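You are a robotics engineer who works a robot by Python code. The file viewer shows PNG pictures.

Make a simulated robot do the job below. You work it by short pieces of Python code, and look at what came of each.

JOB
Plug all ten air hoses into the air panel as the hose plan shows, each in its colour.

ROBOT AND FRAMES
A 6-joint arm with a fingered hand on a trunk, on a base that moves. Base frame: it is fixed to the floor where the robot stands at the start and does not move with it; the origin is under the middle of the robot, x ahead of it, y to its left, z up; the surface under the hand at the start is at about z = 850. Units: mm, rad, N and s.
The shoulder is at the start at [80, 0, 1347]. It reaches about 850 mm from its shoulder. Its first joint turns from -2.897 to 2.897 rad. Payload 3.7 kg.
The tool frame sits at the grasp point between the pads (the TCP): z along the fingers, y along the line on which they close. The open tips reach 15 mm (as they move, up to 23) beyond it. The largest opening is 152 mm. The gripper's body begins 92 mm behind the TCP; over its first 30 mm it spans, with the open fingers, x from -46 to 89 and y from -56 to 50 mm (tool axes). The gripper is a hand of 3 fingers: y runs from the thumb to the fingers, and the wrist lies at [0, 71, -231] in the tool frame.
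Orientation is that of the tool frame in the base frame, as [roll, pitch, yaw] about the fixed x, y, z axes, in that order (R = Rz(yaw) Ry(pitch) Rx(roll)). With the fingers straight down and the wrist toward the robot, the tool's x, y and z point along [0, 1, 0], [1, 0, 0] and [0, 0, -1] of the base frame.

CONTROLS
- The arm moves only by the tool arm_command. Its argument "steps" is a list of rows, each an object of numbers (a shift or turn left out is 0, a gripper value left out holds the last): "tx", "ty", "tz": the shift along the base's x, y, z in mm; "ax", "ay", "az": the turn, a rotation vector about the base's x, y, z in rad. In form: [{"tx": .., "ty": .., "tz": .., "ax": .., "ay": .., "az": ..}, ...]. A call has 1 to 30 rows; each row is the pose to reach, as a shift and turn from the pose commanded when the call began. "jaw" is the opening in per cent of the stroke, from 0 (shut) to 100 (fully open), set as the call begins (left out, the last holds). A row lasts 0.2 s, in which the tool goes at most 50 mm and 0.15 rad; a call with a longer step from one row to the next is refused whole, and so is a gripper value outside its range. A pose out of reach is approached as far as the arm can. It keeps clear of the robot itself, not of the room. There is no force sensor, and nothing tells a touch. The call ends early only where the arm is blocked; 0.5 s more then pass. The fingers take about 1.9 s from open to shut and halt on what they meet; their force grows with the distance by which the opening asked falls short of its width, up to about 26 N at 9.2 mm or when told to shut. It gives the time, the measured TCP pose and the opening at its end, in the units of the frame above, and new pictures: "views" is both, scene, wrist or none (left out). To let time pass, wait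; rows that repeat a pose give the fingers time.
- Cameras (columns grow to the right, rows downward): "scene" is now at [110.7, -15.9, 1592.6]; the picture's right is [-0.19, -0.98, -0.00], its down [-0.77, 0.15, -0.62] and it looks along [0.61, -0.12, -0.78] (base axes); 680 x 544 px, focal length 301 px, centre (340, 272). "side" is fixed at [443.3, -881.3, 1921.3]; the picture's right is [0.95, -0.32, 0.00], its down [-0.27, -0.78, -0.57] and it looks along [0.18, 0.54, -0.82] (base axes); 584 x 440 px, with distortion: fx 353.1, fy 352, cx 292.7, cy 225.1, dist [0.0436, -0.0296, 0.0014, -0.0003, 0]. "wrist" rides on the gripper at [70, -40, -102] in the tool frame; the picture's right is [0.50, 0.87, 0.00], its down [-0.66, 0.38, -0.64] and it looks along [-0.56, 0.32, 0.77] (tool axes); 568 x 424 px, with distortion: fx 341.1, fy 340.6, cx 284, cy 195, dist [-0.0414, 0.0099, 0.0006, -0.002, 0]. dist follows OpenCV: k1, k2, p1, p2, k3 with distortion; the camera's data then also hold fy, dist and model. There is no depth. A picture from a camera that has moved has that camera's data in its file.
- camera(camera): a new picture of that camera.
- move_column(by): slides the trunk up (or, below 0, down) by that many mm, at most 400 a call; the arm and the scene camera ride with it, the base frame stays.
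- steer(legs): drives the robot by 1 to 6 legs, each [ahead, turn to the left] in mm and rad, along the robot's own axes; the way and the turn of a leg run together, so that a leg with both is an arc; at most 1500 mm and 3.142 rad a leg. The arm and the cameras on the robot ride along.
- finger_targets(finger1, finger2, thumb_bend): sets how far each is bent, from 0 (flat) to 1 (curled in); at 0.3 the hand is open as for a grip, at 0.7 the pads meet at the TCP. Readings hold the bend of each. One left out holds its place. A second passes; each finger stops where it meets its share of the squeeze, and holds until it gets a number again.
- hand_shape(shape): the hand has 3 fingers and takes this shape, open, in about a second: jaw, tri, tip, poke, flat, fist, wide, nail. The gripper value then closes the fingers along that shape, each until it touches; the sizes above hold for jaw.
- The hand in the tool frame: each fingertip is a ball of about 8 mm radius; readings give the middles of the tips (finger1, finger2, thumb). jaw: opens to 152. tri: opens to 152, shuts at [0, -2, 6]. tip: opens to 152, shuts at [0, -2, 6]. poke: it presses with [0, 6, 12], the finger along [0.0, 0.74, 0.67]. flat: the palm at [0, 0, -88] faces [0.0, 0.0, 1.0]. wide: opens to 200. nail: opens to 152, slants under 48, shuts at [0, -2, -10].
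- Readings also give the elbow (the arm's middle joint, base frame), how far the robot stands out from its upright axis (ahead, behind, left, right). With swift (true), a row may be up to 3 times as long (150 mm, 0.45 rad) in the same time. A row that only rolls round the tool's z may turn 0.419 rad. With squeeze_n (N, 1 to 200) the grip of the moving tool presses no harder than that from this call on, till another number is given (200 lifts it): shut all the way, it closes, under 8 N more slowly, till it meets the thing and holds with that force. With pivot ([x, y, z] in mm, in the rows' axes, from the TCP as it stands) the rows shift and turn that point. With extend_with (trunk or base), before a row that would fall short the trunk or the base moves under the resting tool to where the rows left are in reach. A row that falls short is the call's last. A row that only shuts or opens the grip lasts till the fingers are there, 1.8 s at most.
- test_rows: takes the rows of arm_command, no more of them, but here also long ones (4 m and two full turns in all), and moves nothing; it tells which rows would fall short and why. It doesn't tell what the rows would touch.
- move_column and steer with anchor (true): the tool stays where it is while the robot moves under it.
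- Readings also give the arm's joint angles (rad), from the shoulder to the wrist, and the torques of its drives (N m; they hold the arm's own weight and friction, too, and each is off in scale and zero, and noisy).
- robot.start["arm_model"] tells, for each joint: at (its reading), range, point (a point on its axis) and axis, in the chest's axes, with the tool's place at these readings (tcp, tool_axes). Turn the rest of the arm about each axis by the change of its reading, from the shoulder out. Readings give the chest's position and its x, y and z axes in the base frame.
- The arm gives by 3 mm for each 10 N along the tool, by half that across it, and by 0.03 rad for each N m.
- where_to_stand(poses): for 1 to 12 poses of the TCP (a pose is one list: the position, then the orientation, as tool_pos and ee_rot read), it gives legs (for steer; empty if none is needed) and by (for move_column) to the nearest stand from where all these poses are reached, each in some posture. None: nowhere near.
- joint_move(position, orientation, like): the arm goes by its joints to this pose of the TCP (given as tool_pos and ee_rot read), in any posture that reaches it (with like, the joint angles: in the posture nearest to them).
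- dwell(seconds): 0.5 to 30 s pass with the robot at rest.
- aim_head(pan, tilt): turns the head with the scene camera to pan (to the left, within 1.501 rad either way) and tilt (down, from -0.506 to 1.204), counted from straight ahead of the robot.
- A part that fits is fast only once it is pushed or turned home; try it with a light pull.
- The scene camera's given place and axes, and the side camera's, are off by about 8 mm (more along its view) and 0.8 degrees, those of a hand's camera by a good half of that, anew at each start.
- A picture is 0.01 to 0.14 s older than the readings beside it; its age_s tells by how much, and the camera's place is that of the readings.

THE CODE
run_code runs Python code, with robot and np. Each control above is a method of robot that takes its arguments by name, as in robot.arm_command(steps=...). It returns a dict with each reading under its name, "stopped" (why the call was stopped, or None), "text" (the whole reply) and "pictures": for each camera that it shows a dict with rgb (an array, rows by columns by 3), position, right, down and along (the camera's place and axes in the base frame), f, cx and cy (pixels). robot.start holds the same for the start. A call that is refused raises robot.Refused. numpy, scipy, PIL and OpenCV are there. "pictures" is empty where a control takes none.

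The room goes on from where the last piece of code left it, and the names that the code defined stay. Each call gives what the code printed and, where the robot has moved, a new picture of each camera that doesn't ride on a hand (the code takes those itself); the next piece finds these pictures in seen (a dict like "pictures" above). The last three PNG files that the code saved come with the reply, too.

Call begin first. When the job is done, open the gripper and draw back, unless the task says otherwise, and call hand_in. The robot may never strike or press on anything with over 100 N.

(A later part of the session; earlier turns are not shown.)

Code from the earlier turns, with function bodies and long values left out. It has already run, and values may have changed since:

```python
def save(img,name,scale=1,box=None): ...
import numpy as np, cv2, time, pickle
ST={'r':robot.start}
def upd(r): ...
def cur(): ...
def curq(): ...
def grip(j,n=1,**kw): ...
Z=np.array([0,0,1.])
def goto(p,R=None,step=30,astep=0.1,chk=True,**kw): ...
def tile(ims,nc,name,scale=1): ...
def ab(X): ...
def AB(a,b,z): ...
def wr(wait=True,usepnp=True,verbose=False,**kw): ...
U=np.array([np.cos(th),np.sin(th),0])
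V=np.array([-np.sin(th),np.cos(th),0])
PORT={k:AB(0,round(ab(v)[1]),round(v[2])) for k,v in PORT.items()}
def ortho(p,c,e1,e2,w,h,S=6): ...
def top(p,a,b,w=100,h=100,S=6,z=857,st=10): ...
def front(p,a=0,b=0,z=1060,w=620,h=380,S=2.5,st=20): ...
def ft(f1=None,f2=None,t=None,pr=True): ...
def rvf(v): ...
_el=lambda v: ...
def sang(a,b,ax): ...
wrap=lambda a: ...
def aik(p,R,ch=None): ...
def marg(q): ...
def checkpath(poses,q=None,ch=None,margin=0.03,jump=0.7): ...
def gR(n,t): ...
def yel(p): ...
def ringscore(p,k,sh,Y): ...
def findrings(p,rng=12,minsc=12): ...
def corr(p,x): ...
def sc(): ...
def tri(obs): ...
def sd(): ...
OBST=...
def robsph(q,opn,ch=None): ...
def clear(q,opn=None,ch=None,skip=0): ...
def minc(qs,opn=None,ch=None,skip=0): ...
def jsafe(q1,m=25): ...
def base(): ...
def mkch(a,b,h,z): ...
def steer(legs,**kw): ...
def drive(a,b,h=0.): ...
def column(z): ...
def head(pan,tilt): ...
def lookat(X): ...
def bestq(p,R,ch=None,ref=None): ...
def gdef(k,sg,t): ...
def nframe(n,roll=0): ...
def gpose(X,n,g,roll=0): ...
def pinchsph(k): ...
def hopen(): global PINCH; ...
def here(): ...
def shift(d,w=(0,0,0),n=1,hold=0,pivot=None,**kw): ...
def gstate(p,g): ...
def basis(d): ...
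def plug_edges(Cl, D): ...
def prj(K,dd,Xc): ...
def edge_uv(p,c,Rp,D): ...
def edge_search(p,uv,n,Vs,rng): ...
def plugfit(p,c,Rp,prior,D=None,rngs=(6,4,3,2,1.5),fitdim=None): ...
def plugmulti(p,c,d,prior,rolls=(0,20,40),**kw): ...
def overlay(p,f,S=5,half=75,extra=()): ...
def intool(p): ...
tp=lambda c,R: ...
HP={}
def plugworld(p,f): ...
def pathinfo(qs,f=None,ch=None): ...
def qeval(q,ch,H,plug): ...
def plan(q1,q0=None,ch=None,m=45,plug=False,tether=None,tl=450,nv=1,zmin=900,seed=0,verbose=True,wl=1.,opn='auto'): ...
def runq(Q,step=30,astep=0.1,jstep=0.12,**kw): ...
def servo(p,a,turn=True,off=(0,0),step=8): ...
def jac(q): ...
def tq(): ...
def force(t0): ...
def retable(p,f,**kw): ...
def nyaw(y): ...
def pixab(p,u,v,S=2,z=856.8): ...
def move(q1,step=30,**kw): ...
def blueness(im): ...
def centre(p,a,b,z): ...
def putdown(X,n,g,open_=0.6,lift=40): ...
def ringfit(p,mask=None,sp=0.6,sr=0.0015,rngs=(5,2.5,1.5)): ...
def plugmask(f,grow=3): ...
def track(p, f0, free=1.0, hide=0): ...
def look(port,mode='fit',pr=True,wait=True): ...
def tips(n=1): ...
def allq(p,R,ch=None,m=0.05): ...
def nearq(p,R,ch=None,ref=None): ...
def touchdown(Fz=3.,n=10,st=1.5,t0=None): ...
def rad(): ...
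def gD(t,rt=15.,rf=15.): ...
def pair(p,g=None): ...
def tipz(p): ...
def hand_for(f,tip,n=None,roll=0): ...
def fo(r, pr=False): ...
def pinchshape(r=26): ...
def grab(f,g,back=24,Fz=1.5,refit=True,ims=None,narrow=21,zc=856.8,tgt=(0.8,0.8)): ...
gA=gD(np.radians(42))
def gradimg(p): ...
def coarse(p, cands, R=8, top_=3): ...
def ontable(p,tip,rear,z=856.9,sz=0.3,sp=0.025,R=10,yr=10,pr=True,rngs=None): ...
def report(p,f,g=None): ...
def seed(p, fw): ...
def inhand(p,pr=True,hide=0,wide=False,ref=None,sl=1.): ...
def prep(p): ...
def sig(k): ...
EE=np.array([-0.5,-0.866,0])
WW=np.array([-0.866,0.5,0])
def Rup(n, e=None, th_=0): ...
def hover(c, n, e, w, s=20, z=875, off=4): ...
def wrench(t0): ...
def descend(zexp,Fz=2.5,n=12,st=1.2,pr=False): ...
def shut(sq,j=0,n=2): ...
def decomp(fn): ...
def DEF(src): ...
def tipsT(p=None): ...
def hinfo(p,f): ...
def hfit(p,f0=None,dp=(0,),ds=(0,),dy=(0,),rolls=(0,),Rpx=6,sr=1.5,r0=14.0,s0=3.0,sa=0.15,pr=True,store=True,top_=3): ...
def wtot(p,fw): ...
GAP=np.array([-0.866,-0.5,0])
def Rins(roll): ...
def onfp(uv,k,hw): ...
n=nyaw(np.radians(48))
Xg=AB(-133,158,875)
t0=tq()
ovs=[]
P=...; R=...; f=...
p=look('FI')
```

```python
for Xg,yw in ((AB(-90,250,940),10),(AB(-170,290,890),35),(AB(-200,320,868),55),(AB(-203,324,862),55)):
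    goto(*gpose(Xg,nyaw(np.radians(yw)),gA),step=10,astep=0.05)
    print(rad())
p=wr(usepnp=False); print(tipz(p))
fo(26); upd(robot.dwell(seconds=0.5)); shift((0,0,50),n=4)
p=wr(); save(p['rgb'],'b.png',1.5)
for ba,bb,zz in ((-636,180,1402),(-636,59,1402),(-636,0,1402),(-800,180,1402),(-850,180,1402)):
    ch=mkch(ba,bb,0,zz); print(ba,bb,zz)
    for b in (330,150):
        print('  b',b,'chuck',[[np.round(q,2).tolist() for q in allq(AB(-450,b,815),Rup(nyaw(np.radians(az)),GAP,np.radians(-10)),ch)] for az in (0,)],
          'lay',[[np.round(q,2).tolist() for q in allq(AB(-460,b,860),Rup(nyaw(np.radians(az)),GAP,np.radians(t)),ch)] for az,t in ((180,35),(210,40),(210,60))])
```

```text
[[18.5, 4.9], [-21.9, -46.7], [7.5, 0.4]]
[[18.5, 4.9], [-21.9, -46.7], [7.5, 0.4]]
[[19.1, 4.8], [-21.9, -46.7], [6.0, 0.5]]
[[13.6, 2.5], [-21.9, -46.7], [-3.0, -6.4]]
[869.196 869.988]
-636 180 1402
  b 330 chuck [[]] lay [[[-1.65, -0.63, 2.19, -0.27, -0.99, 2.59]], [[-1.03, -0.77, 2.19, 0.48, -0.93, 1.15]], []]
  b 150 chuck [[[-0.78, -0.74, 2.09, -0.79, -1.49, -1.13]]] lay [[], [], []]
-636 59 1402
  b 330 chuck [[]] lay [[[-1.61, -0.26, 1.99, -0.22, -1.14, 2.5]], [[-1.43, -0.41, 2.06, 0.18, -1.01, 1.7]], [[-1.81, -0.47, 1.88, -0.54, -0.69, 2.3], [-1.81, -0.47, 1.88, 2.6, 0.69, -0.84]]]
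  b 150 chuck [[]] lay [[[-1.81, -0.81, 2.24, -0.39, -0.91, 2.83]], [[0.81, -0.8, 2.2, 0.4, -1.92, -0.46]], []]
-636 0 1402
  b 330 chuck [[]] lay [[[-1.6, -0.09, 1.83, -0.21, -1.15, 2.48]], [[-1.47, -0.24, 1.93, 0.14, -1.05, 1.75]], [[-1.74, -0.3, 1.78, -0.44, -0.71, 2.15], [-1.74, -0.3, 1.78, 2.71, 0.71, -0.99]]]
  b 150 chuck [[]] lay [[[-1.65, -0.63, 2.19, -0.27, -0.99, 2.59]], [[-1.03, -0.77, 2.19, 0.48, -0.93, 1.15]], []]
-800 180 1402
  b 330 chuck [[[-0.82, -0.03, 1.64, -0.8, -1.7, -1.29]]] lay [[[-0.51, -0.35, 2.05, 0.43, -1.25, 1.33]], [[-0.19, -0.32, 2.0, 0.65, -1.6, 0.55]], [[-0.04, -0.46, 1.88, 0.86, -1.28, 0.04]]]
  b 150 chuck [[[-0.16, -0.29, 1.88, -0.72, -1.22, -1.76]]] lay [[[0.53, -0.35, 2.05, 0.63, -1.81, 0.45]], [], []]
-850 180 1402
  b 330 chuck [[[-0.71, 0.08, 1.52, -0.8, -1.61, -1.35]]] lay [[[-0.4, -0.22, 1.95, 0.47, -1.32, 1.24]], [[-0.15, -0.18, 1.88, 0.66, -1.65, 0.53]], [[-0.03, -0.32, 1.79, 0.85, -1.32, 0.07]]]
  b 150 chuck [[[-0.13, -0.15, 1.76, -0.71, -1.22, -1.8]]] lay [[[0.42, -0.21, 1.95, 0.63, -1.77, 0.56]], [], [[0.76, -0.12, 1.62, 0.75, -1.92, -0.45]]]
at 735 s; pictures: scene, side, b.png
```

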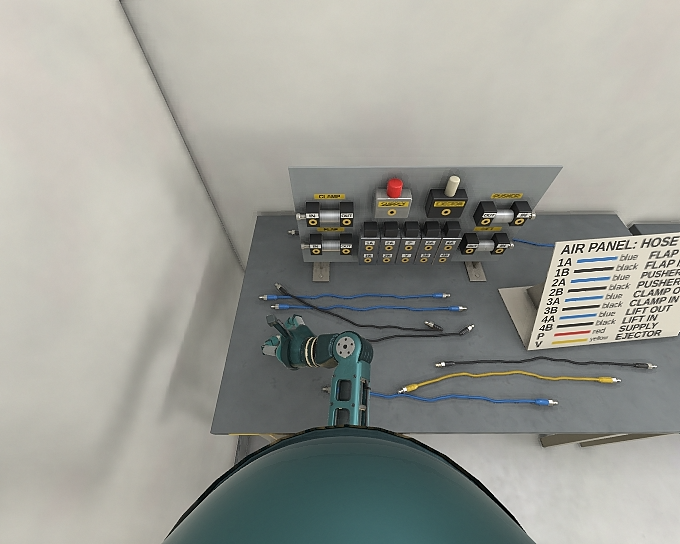

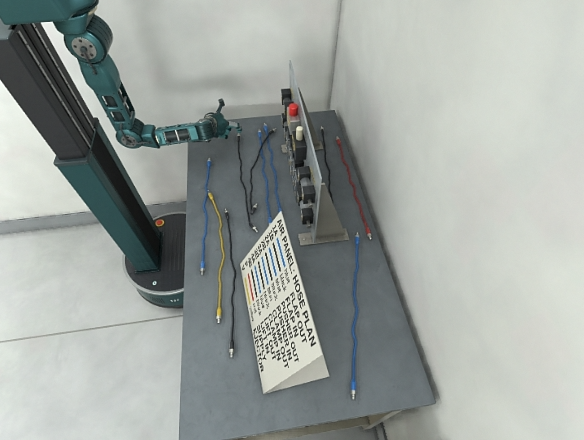

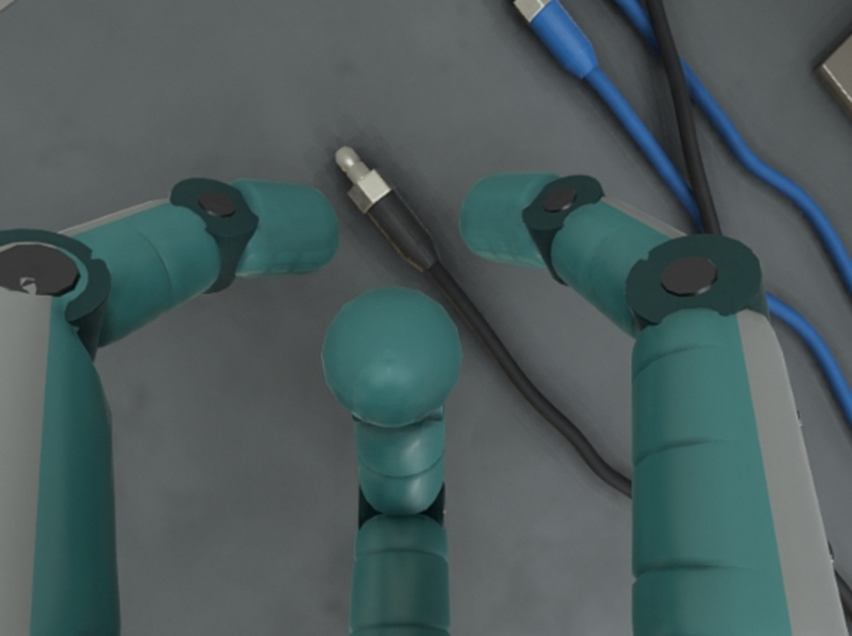

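```python
for ba,bb,zz in ((-800,180,1402),(-780,200,1402),(-780,200,1350)):
    ch=mkch(ba,bb,0,zz); print(ba,bb,zz)
    fm=lambda L:[np.round(q,2).tolist() for q in L]
    print(' pick L',fm(allq(AB(-175,335,848),Rup(V),ch)),fm(allq(AB(-90,350,848),Rup(V),ch)),' R',fm(allq(AB(-175,0,848),Rup(-V),ch)))
    print(' chuck',fm(allq(AB(-450,340,815),Rup(U,GAP,np.radians(-10)),ch)),fm(allq(AB(-450,340,900),Rup(U,GAP,np.radians(-10)),ch)))
    print(' lay',[fm(allq(AB(-470,340,860),Rup(nyaw(np.radians(az)),GAP,np.radians(t)),ch)) for az,t in ((180,20),(210,40),(210,60))])
    for k in ('FI','1B','CI','P'): print(' ',k,[fm(allq(PORT[k]-25*U,Rins(np.radians(r)),ch)) for r in (-60,0)])
```

```text
-800 180 1402
 pick L [] []  R []
 chuck [[-0.85, -0.01, 1.62, -0.79, -1.72, -1.27]] [[-0.85, 0.01, 1.92, -0.86, -1.94, -1.51]]
 lay [[[-0.45, -0.21, 2.02, 0.55, -1.57, 1.45]], [[-0.26, -0.34, 2.01, 0.65, -1.56, 0.59]], [[-0.13, -0.49, 1.89, 0.86, -1.21, 0.08]]]
  FI [[[-0.14, 0.57, 0.87, -0.19, -0.58, 0.25]], [[-0.01, 0.62, 0.64, 1.45, -0.59, -0.49], [-0.01, 0.62, 0.64, -1.69, 0.59, 2.65]]]
  1B [[], []]
  CI [[[-0.14, 0.55, 1.33, -0.12, -1.01, 0.16]], [[-0.01, 0.52, 1.24, 0.87, -0.8, 0.24], [-0.01, 0.52, 1.24, -2.27, 0.8, -2.9]]]
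  P [[[0.37, 0.71, 0.66, 0.52, -0.59, -0.69], [0.37, 0.71, 0.66, -2.62, 0.59, 2.45]], []]
-780 200 1402
 pick L [[-0.15, 0.69, 0.69, 0.64, -1.01, 2.0]] []  R []
 chuck [[-0.85, -0.09, 1.71, -0.79, -1.73, -1.27]] [[-0.85, -0.07, 2.01, -0.86, -1.95, -1.52]]
 lay [[[-0.4, -0.29, 2.08, 0.56, -1.58, 1.41]], [[-0.17, -0.42, 2.06, 0.65, -1.59, 0.51]], [[0.04, -0.54, 1.92, 0.87, -1.31, -0.05]]]
  FI [[[-0.1, 0.48, 1.04, -0.13, -0.65, 0.17]], [[0.04, 0.51, 0.84, 1.32, -0.65, -0.35], [0.04, 0.51, 0.84, -1.83, 0.65, 2.79]]]
  1B [[[0.21, 0.57, 0.71, 0.38, -0.45, -0.49], [0.21, 0.57, 0.71, -2.76, 0.45, 2.66]], []]
  CI [[[-0.1, 0.48, 1.45, -0.09, -1.06, 0.11]], [[0.04, 0.46, 1.36, 0.87, -0.87, 0.25], [0.04, 0.46, 1.36, -2.27, 0.87, -2.89]]]
  P [[[0.42, 0.65, 0.78, 0.53, -0.67, -0.71], [0.42, 0.65, 0.78, -2.61, 0.67, 2.43]], []]
-780 200 1350
 pick L [[-0.15, 0.64, 0.99, 0.57, -1.21, 2.16]] []  R []
 chuck [[-0.85, -0.09, 1.9, -0.83, -1.86, -1.42]] []
 lay [[[-0.4, -0.25, 2.26, 0.57, -1.75, 1.52]], [[-0.17, -0.41, 2.25, 0.67, -1.75, 0.63]], [[0.04, -0.58, 2.13, 0.84, -1.43, 0.09]]]
  FI [[[-0.1, 0.46, 1.27, -0.1, -0.86, 0.13]], [[0.04, 0.46, 1.14, 1.05, -0.74, 0.0]]]
  1B [[[0.21, 0.5, 1.05, 0.25, -0.7, -0.33]], [[0.34, 0.63, 0.67, 1.36, -0.92, -0.52]]]
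  CI [[[-0.1, 0.53, 1.57, -0.08, -1.23, 0.09]], [[0.04, 0.49, 1.5, 0.77, -0.99, 0.41]]]
  P [[[0.42, 0.61, 1.05, 0.42, -0.88, -0.56], [0.42, 0.61, 1.05, -2.72, 0.88, 2.58]], [[0.53, 0.8, 0.54, 1.31, -1.11, -0.52]]]
at 735 s; pictures: none, as the robot has not moved
```

```python
print(pixab(p,345,150,1.5),pixab(p,432,265,1.5))
tp_=pixab(p,342,148,1.5); rr_=pixab(p,432,265,1.5)
fw=ontable(p,tp_[:2],rr_[:2])
shift((0,0,20),n=2)
ft(f1=0.5,t=0.5,pr=False)
upd(robot.hand_shape(shape='nail')); grip(24)
X,R=hover(fw['c'],nyaw(fw['yaw']),EE,WW,z=915,off=5)
goto(X,R,step=20,astep=0.1)
p=wr(); fw=retable(p,fw)
p,f=npick(fw,s=21,sq=(5,12,22))
tile([fw['ov'],f['ov']],2,'a.png',0.8)
```

```text
[-185.629  364.588] [-190.178  314.421]
table plug c [-187.8  352.3  856.8] yaw 86.1 pitch -1.6 score 0.73 n 78 [0.94, 0.69, 0.67, 0.51]
table plug c [-187.8  352.1  856.8] yaw 88.0 pitch -1.6 score 0.83 n 70 [0.91, 0.95, 0.74, 0.63]
touch at cmd z 846.1 [ 0.2  0.5 -4.2]
tcp z 847.0
opening 19.8 [[14.4, 7.4, -10.9], [-14.2, 8.2, -11.0], [0.4, -18.2, -11.5]]
opening 13.3 [[10.5, 6.1, -11.1], [-14.2, 8.3, -10.3], [-0.2, -12.5, -11.8]]
opening 10.1 [[9.0, 5.6, -11.7], [-15.2, 9.0, -9.1], [0.0, -10.0, -12.4]]
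hand: pivot 3.7 side 7.1 s 24.9 out 1.6 offw 4.1 | tips s [34.8 22.8 17. ] r [10.6 10.9 13.2] score 0.67 n 29 [0.95, 0.93, 0.97, 0.71]
at 755 s; pictures: scene, side, a.png
```

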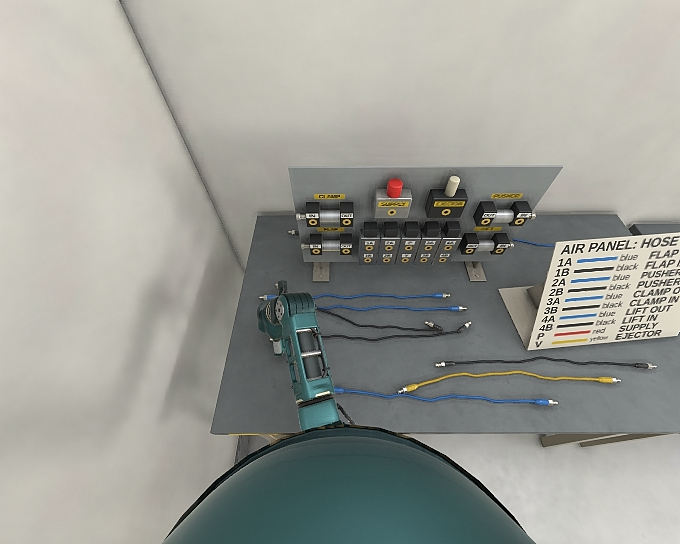

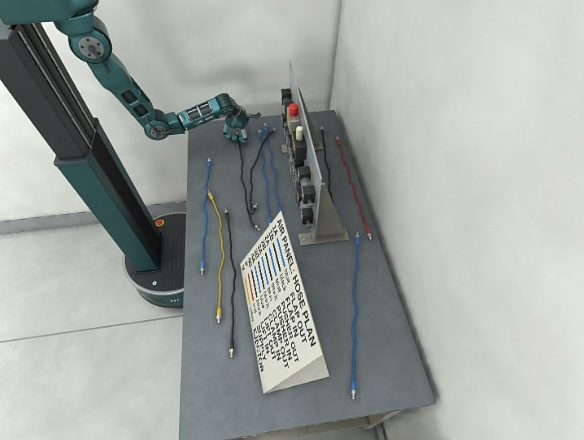

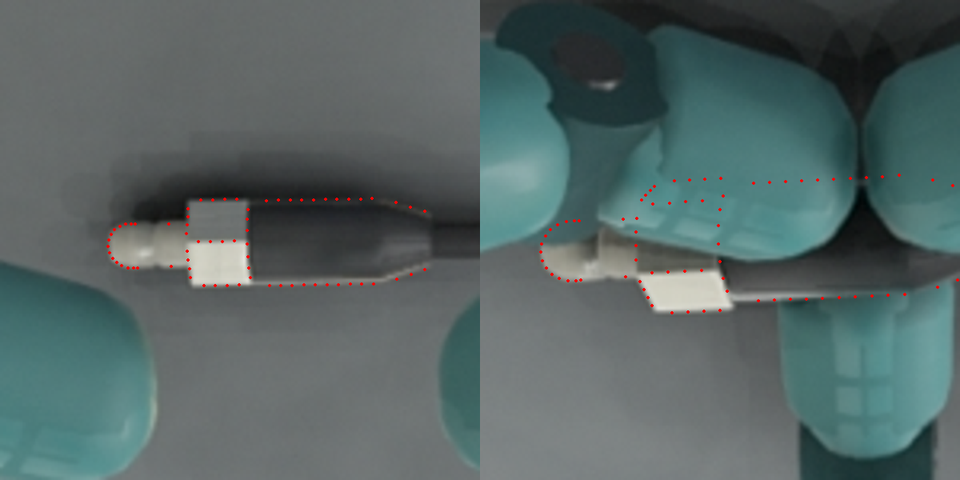

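```python
DEF('''
def via(poses,step=20,astep=0.08,go=True,ch=None,q0=None,start=None):
    p0,R0=start or cur(); L=[]
    for P,R in poses: L+=line(p0,R0,P,R,step,astep); p0,R0=P,R
    ok,qs=checkpath(L,q0,ch) if (ch is not None or q0 is not None) else checkpath(L)
    if not ok: print('via: unreachable at',len(qs),'of',len(L),np.round(qs[-1],2) if len(qs) else None)
    if not go: return ok,qs
    if not ok: raise Halt()
    follow(L)
def ahead(d,anchor=False):
    if abs(d)>3: steer([[d,0]],**({'anchor':True} if anchor else {}))
def toa(a,anchor=False):
    ahead(a-base()[0],anchor)
def G_(az,t): return Rup(nyaw(np.radians(az)),GAP,np.radians(t))
''')
via([(AB(-190,345,900),cur()[1]),(AB(-190,420,930),G_(150,25))])
toa(-790); print(base(),ab(cur()[0]))
s_=sc(); save(top(s_,-230,150,760,460,1.6,z=853,st=40),'a.png',1)
```

```text
(np.float64(-786.0927616257238), np.float64(178.8877990032635), np.float64(-0.0005429100322489333), np.float64(1404.0)) [-340.526  419.759  929.1  ]
at 759 s; pictures: scene, side, a.png
```

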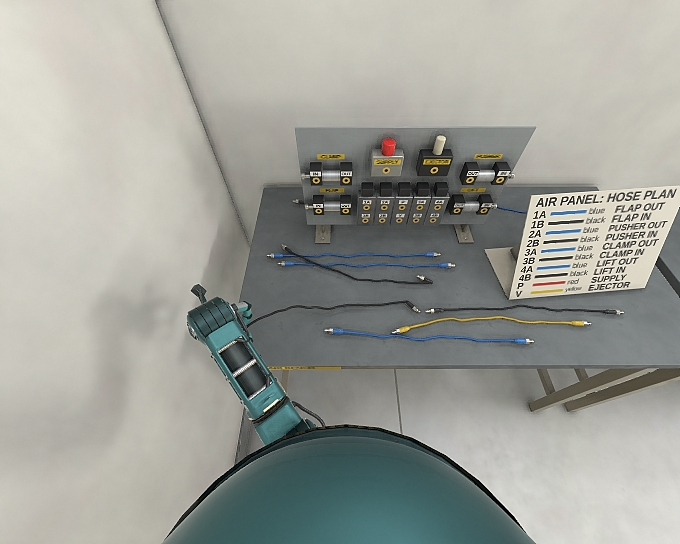

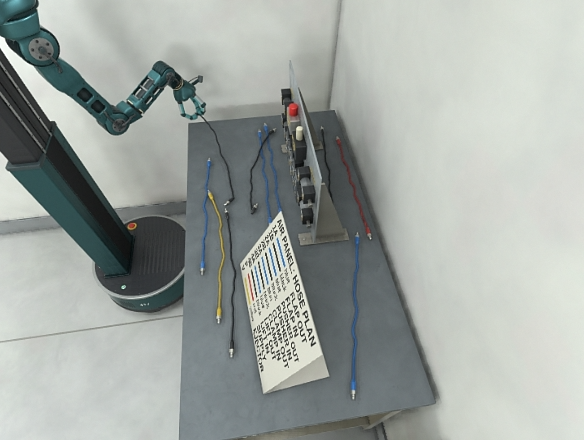

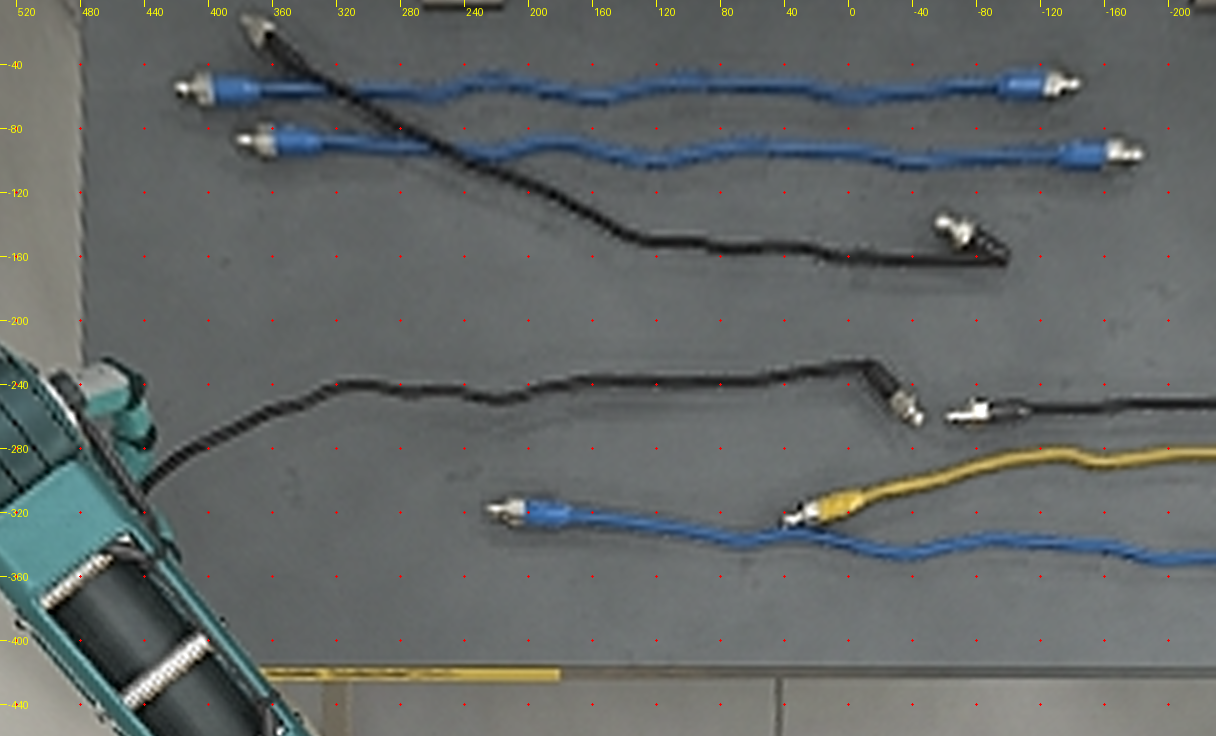

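```python
via([(AB(-400,400,925),G_(185,35)),(AB(-470,370,900),G_(210,45)),(AB(-478,370,852),G_(210,48))],step=15)
print(curq())
p=wr(usepnp=False); f=hfit(p,dp=(-4,0,4),dy=(-4,0,4),r0=11.5)
s_=sc(); save(top(s_,-330,280,500,400,2.2,z=853,st=40),'a.png',1); save(p['rgb'],'b.png',1.5)
d_=sd(); save(d_['rgb'],'c.png',5,(120,60,280,220))
```

```text
!! None [('out of reach, approached as far as the arm can', "row 14 (row 14: the arm would meet the robot's body; short by 7.0 mm and 0.052 rad)")]
t 762.5 pos [355.6, 443.7, 905.2] rot [2.695, -0.652, 0.971] open 9.2 q [-0.471 -0.38   2.162  0.607 -1.442  0.824] chestz 1402.2 stop None
Traceback (most recent call last):
  File "code118", line 1, in <module>
    via([(AB(-400,400,925),G_(185,35)),(AB(-470,370,900),G_(210,45)),(AB(-478,370,852),G_(210,48))],step=15)
    ~~~^^^^^^^^^^^^^^^^^^^^^^^^^^^^^^^^^^^^^^^^^^^^^^^^^^^^^^^^^^^^^^^^^^^^^^^^^^^^^^^^^^^^^^^^^^^^^^^^^^^^^
Halt
at 763 s; pictures: scene, side
```

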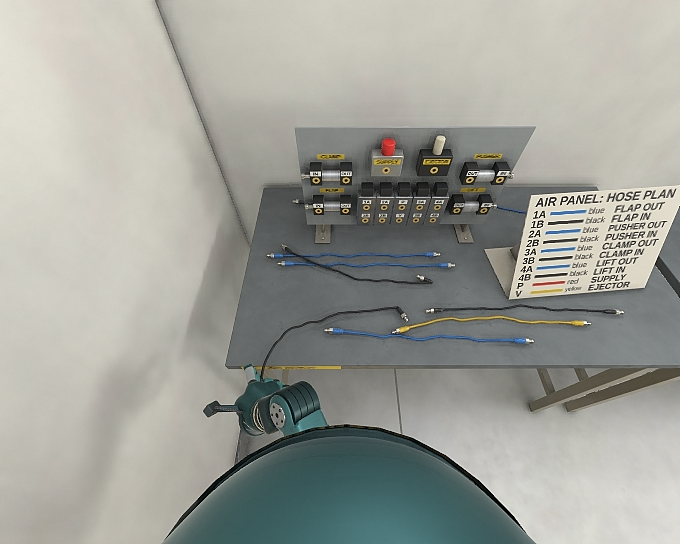

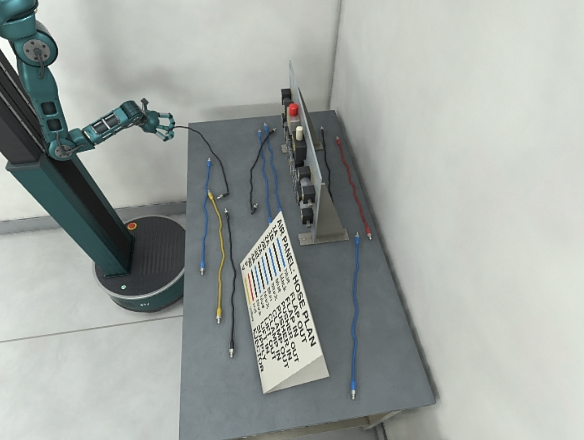

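```python
toa(-875,anchor=True); print(base(),ab(cur()[0]),curq())
via([(AB(-470,370,900),G_(210,45)),(AB(-478,370,852),G_(210,48))],step=15)
print(curq())
p=wr(usepnp=False); f=hfit(p,dp=(-4,0,4),dy=(-4,0,4),r0=11.5)
s_=sc(); save(top(s_,-330,280,500,400,2.2,z=853,st=40),'a.png',1); save(p['rgb'],'b.png',1.5)
d_=sd(); save(d_['rgb'],'c.png',5,(120,60,280,220))
```

```text
(np.float64(-873.2432120599062), np.float64(179.69958045113935), np.float64(-0.0006411747344823304), np.float64(1403.4)) [-466.538  373.989  902.4  ] [-0.316 -0.143  1.974  0.648 -1.573  0.733]
[-0.284 -0.208  1.806  0.688 -1.382  0.489]
hand: pivot 5.3 side 6.9 s 25.3 out 1.1 offw 3.8 | tips s [33.9 23.6 18.4] r [10.2 10.6 12.5] score 0.60 n 29 [0.85, 0.85, 0.64, 0.96]
at 767 s; pictures: scene, side, a.png, b.png, c.png
```

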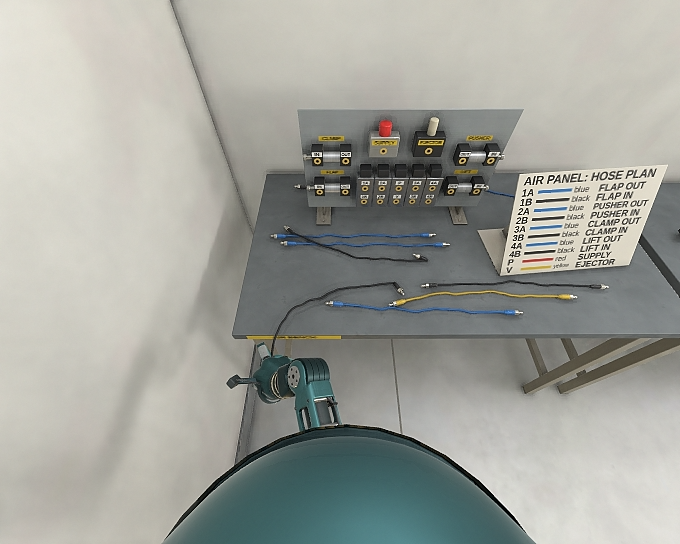

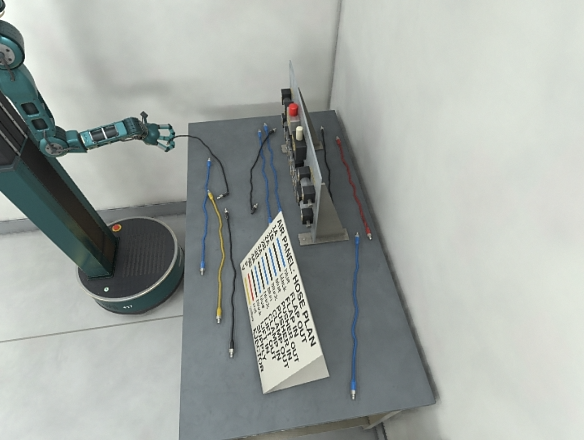

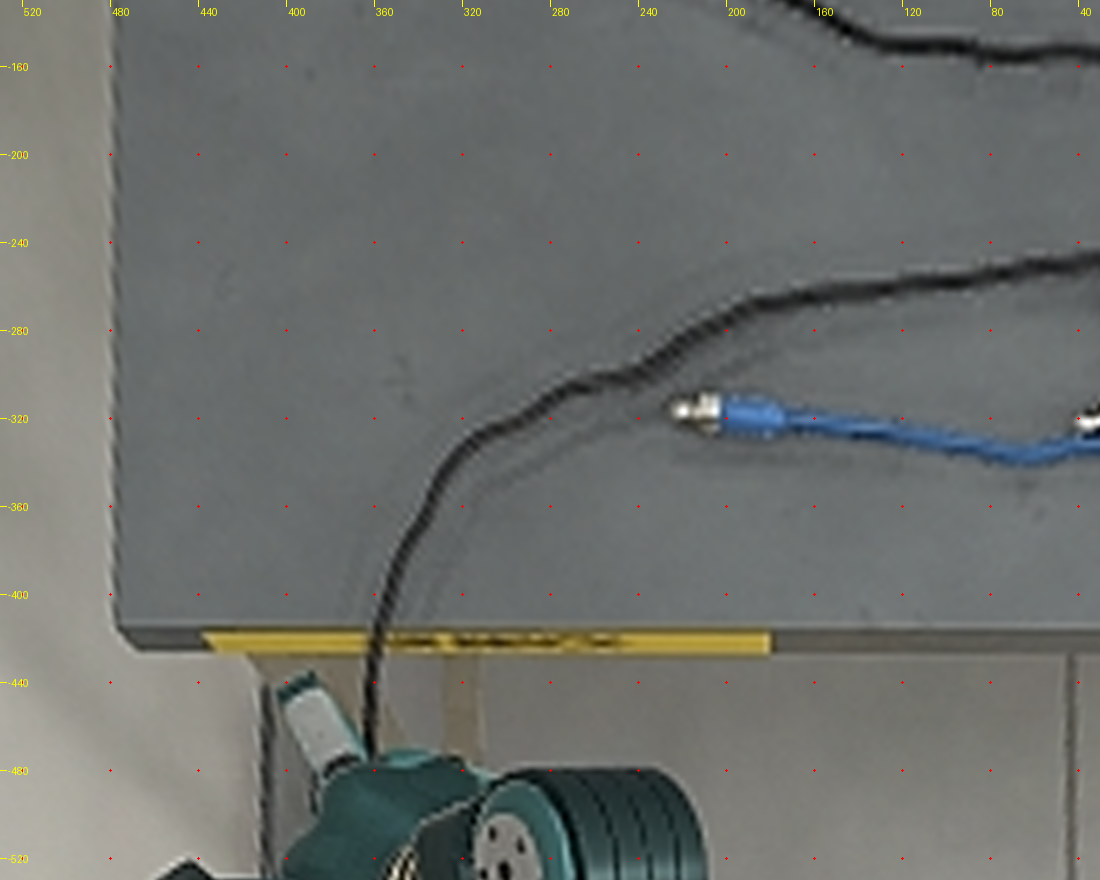

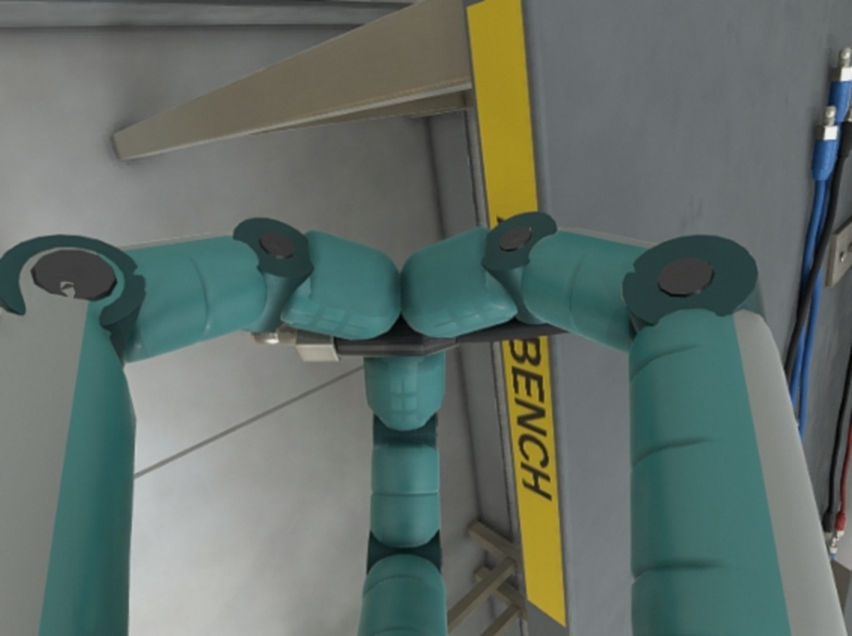

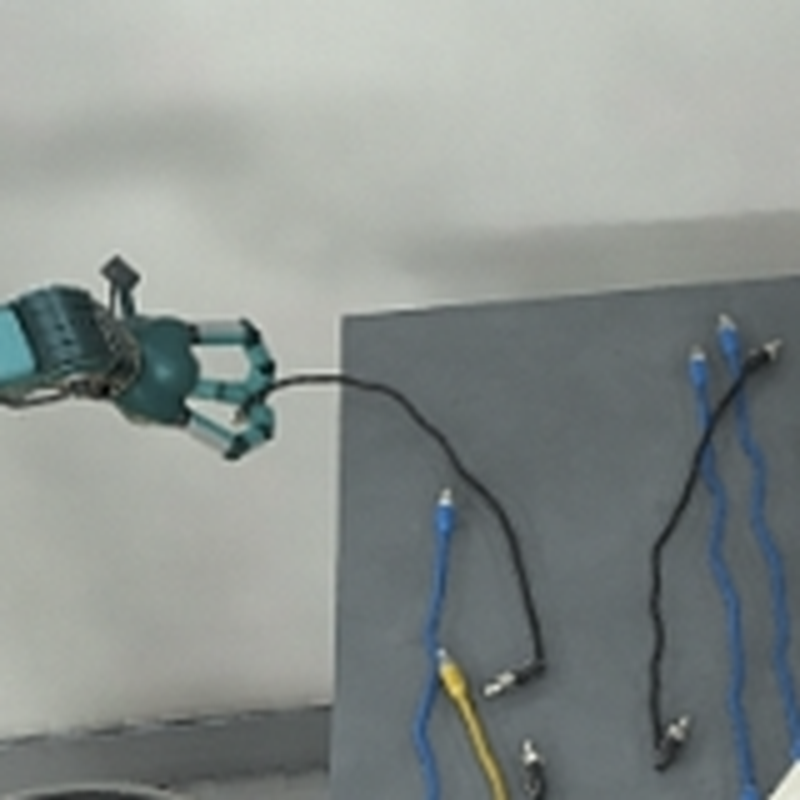

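```python
via([(AB(-476,378,825),G_(200,52))],step=8)
ims=[sd()['rgb'][70:210,130:270]]
shut(4,n=3); grip(14); upd(robot.dwell(seconds=1))
p=wr(usepnp=False); ims.append(sd()['rgb'][70:210,130:270]); i1=p['rgb']
print(ST['r']['fingertips'])
tile(ims,2,'a.png',5); save(i1,'b.png',1.5)
```

```text
opening 7.8 [[7.8, 4.3, -11.5], [-16.2, 9.1, -7.0], [-0.5, -9.9, -12.1]]
[[17.2, 9.9, -9.6], [-17.1, 9.4, -9.7], [0.2, -18.7, -10.8]]
at 772 s; pictures: scene, side, a.png, b.png
```

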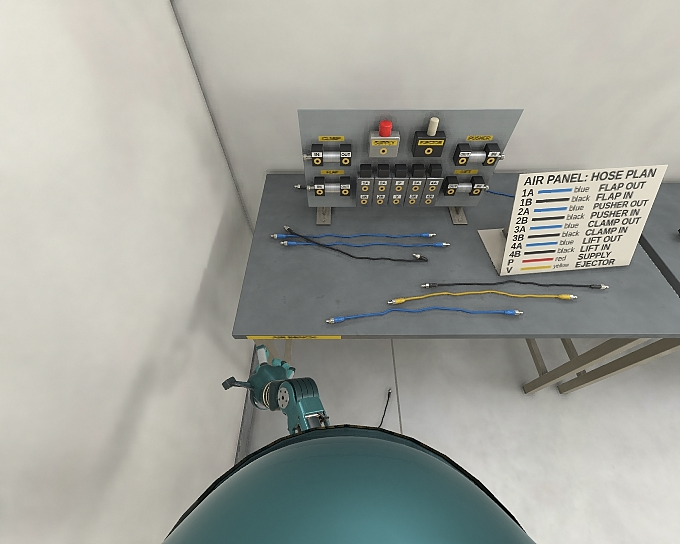

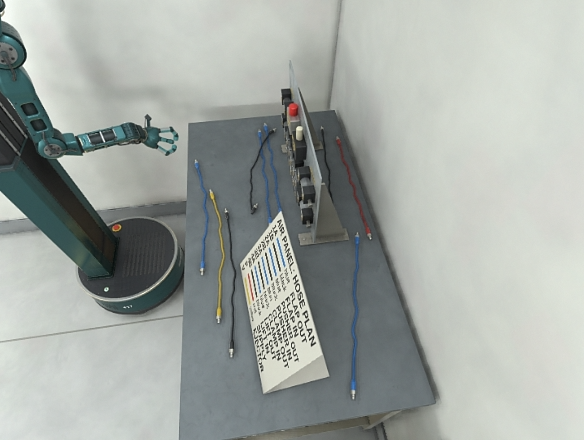

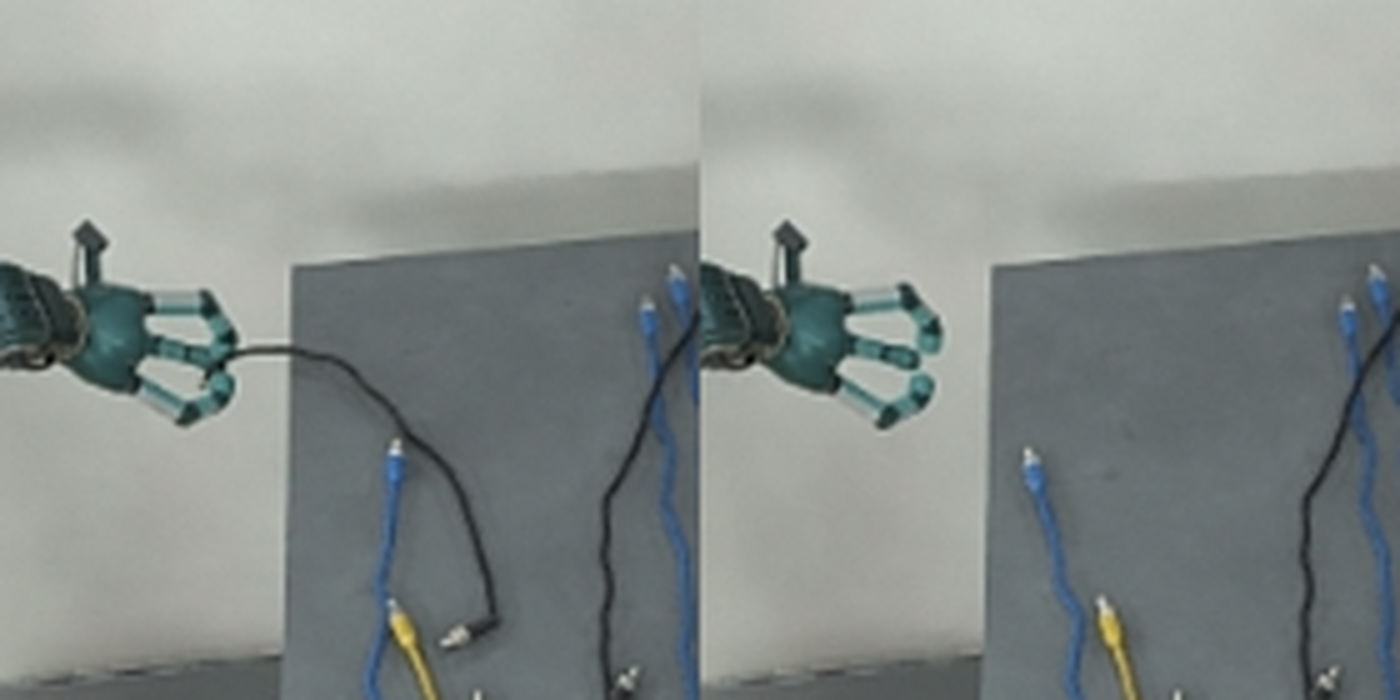

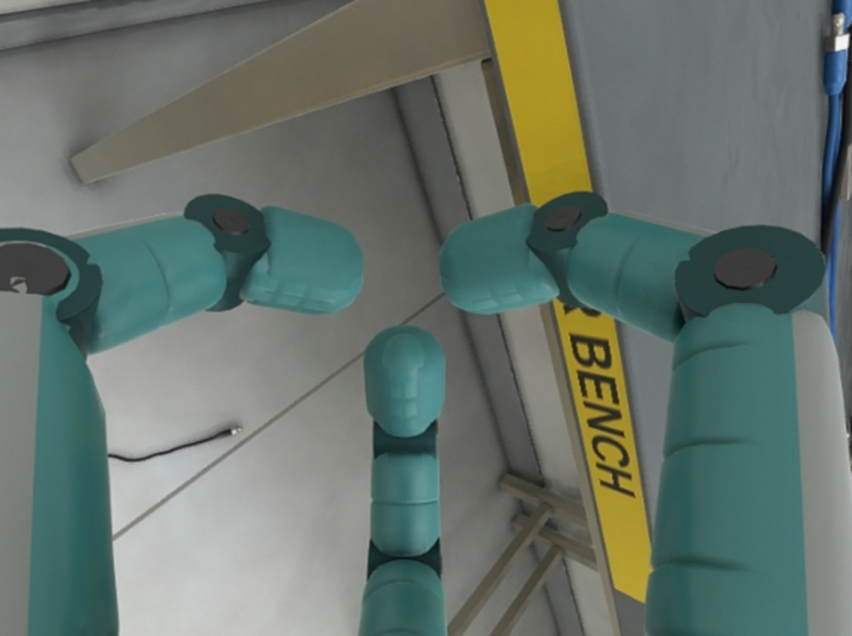

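```python
shift((0,0,100),n=5)
head(0,1.2)
s_=sc(); save(s_['rgb'],'a.png',2,(140,100,640,450))
p=wr(); save(p['rgb'],'b.png',1.5)
print(base())
```

```text
(np.float64(-873.9126838910299), np.float64(179.47196791340951), np.float64(-0.0006411747344823304), np.float64(1403.6))
at 775 s; pictures: scene, side, a.png, b.png
```

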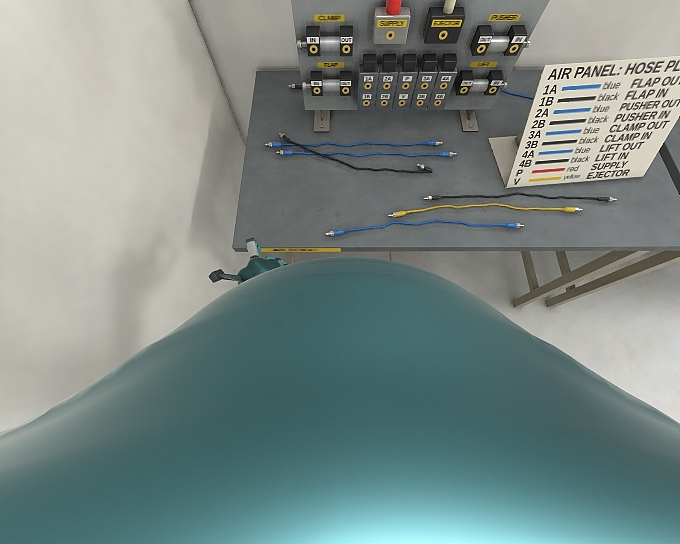

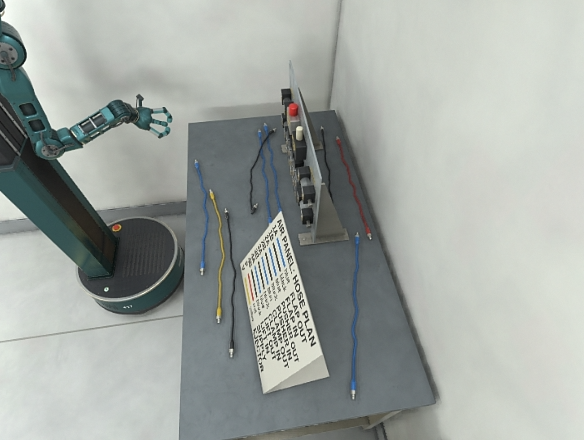

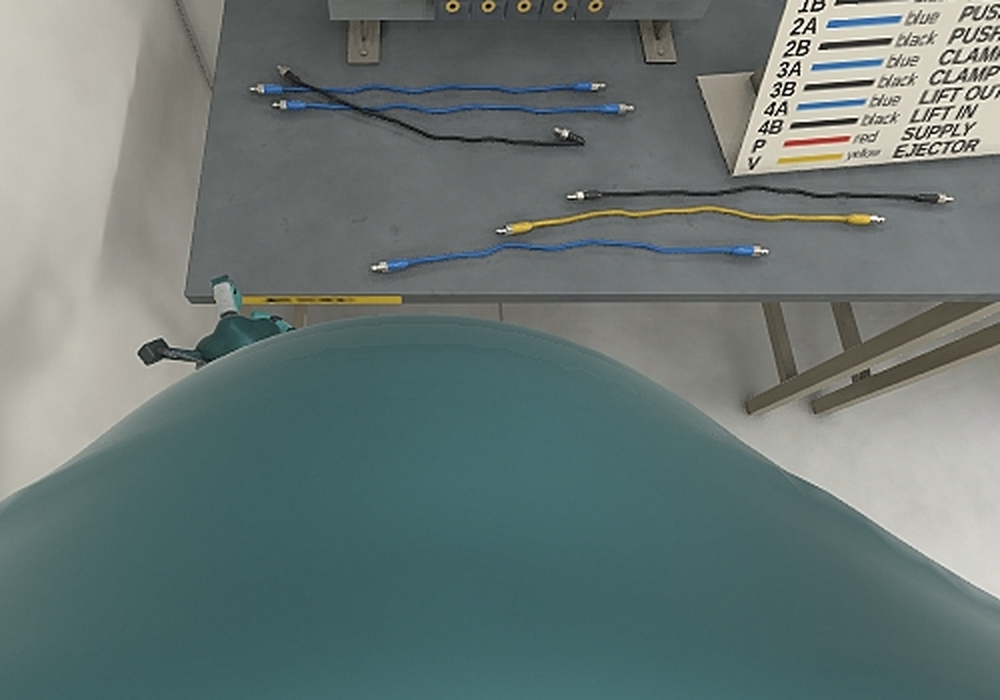

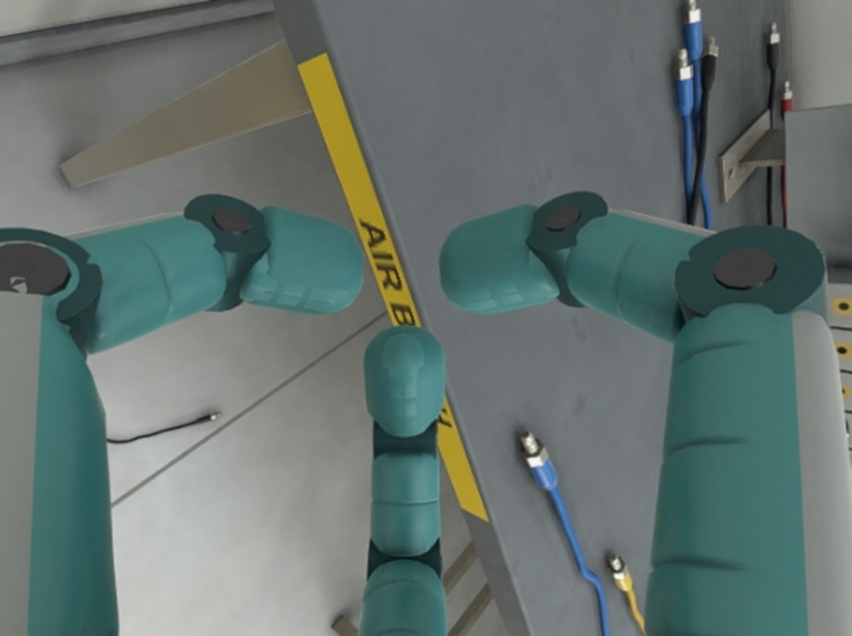

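```python
head(0,0.95)
via([(AB(-480,330,930),G_(180,20))],step=20)
grip(100)
p=wr(); save(p['rgb'],'b.png',1.5)
save(top(p,-450,150,900,900,1.1,z=4,st=50),'a.png',1)
```

```text
at 781 s; pictures: scene, side, b.png, a.png
```

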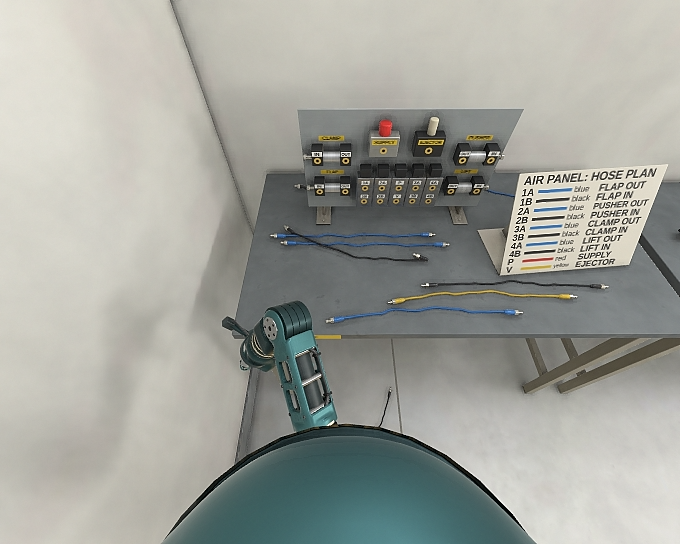

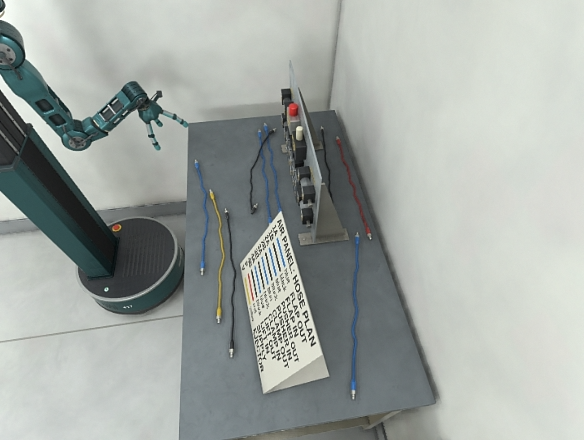

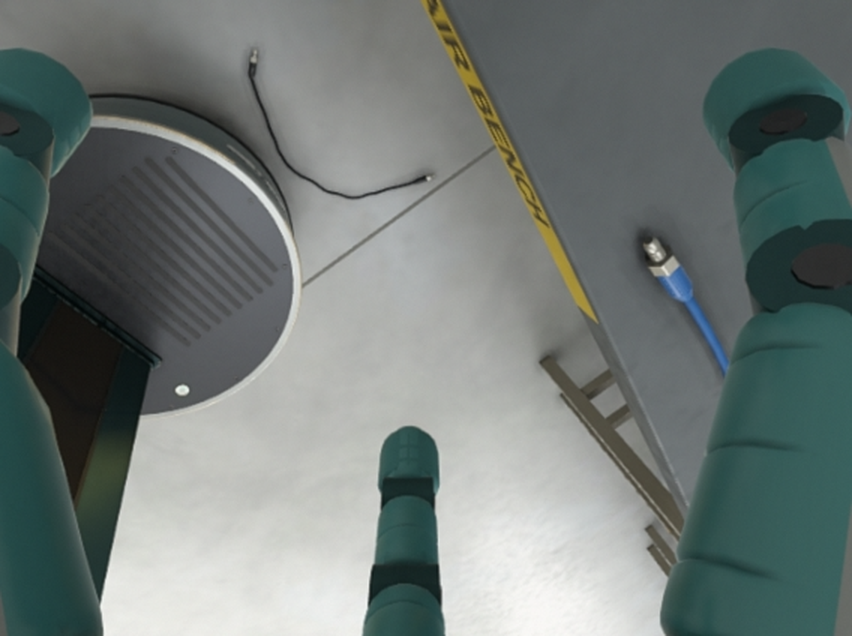

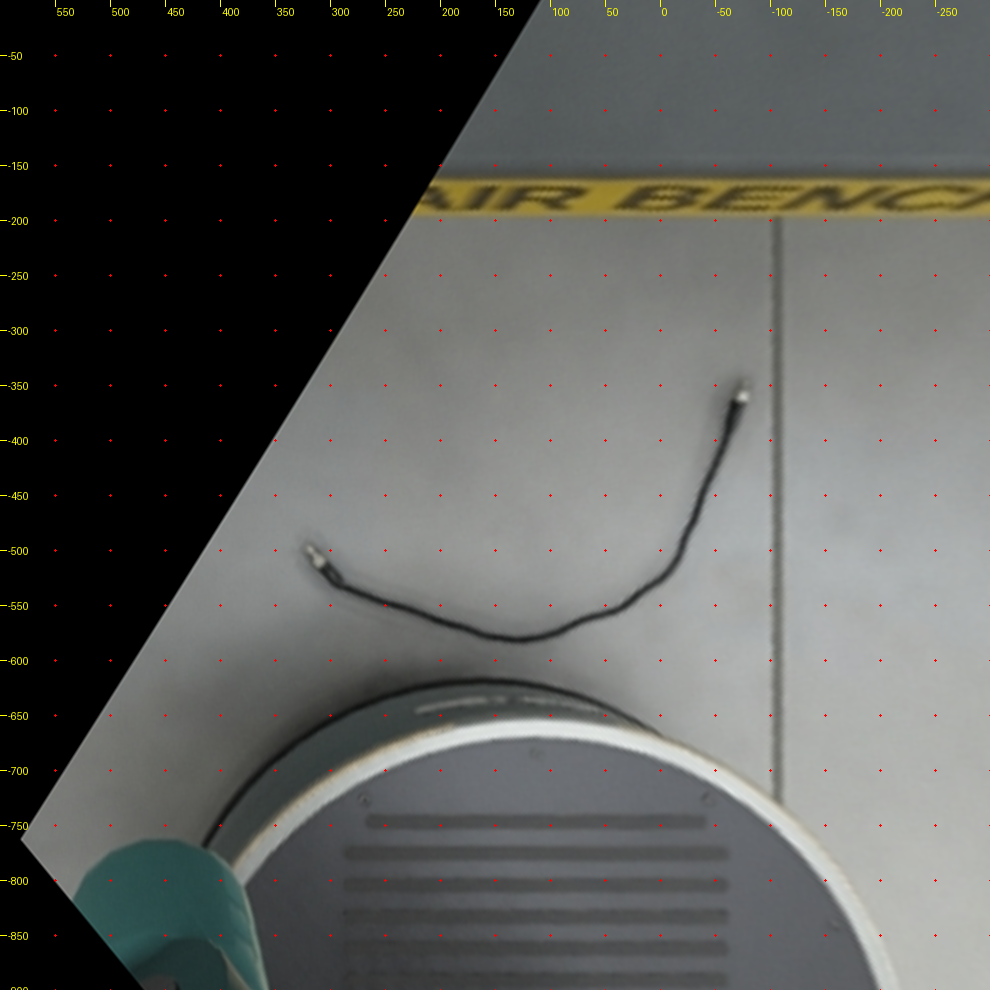

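```python
fm=lambda L:[np.round(q,2).tolist() for q in L]
for ba,bb in ((-950,180),(-1000,180),(-1050,180)):
    for zz in (645,):
        ch=mkch(ba,bb,0,zz)
        print(ba,zz,[fm(allq(AB(-520,300,z),Rup(nyaw(np.radians(50))),ch)) for z in (-2,70)],[fm(allq(AB(-520,300,z),Rup(nyaw(np.radians(50)),-EE),ch)) for z in (-2,70)])
print(OBST)
decomp(column)
```

```text
-950 645 [[], []] [[], []]
-1000 645 [[], []] [[], []]
-1050 645 [[], []] [[], []]
{'table': ([-418, -822, 790], [285, 475, 850]), 'panel': ([0, -300, 900], [48, 300, 1180]), 'plate': ([10, -292, 900], [48, 292, 1232]), 'gusL': ([45, 230, 850], [110, 250, 1150]), 'gusR': ([45, -250, 850], [110, -230, 1150]), 'gusL2': ([45, 230, 850], [170, 250, 980]), 'gusR2': ([45, -250, 850], [170, -230, 980]), 'wall': ([298, -2000, 0], [500, 2000, 2500]), 'wallL': ([-2000, 600, 0], [500, 900, 2500]), 'table2': ([-440, -2000, 790], [300, -860, 900])}
abs z base c0 3 [] - c1 4 bool(>) ?
float np .clip z base c0 3 [] - -400 400 c3 c1 =>dz upd robot .move_column dz ('by',) c1 c1 =>r
bad r c1 ? Halt c0
abs dz c1 400 bool(<) ? ret
abs z base c0 3 [] - c1 4 bool(>) ? ret ret
at 781 s; pictures: none, as the robot has not moved
```

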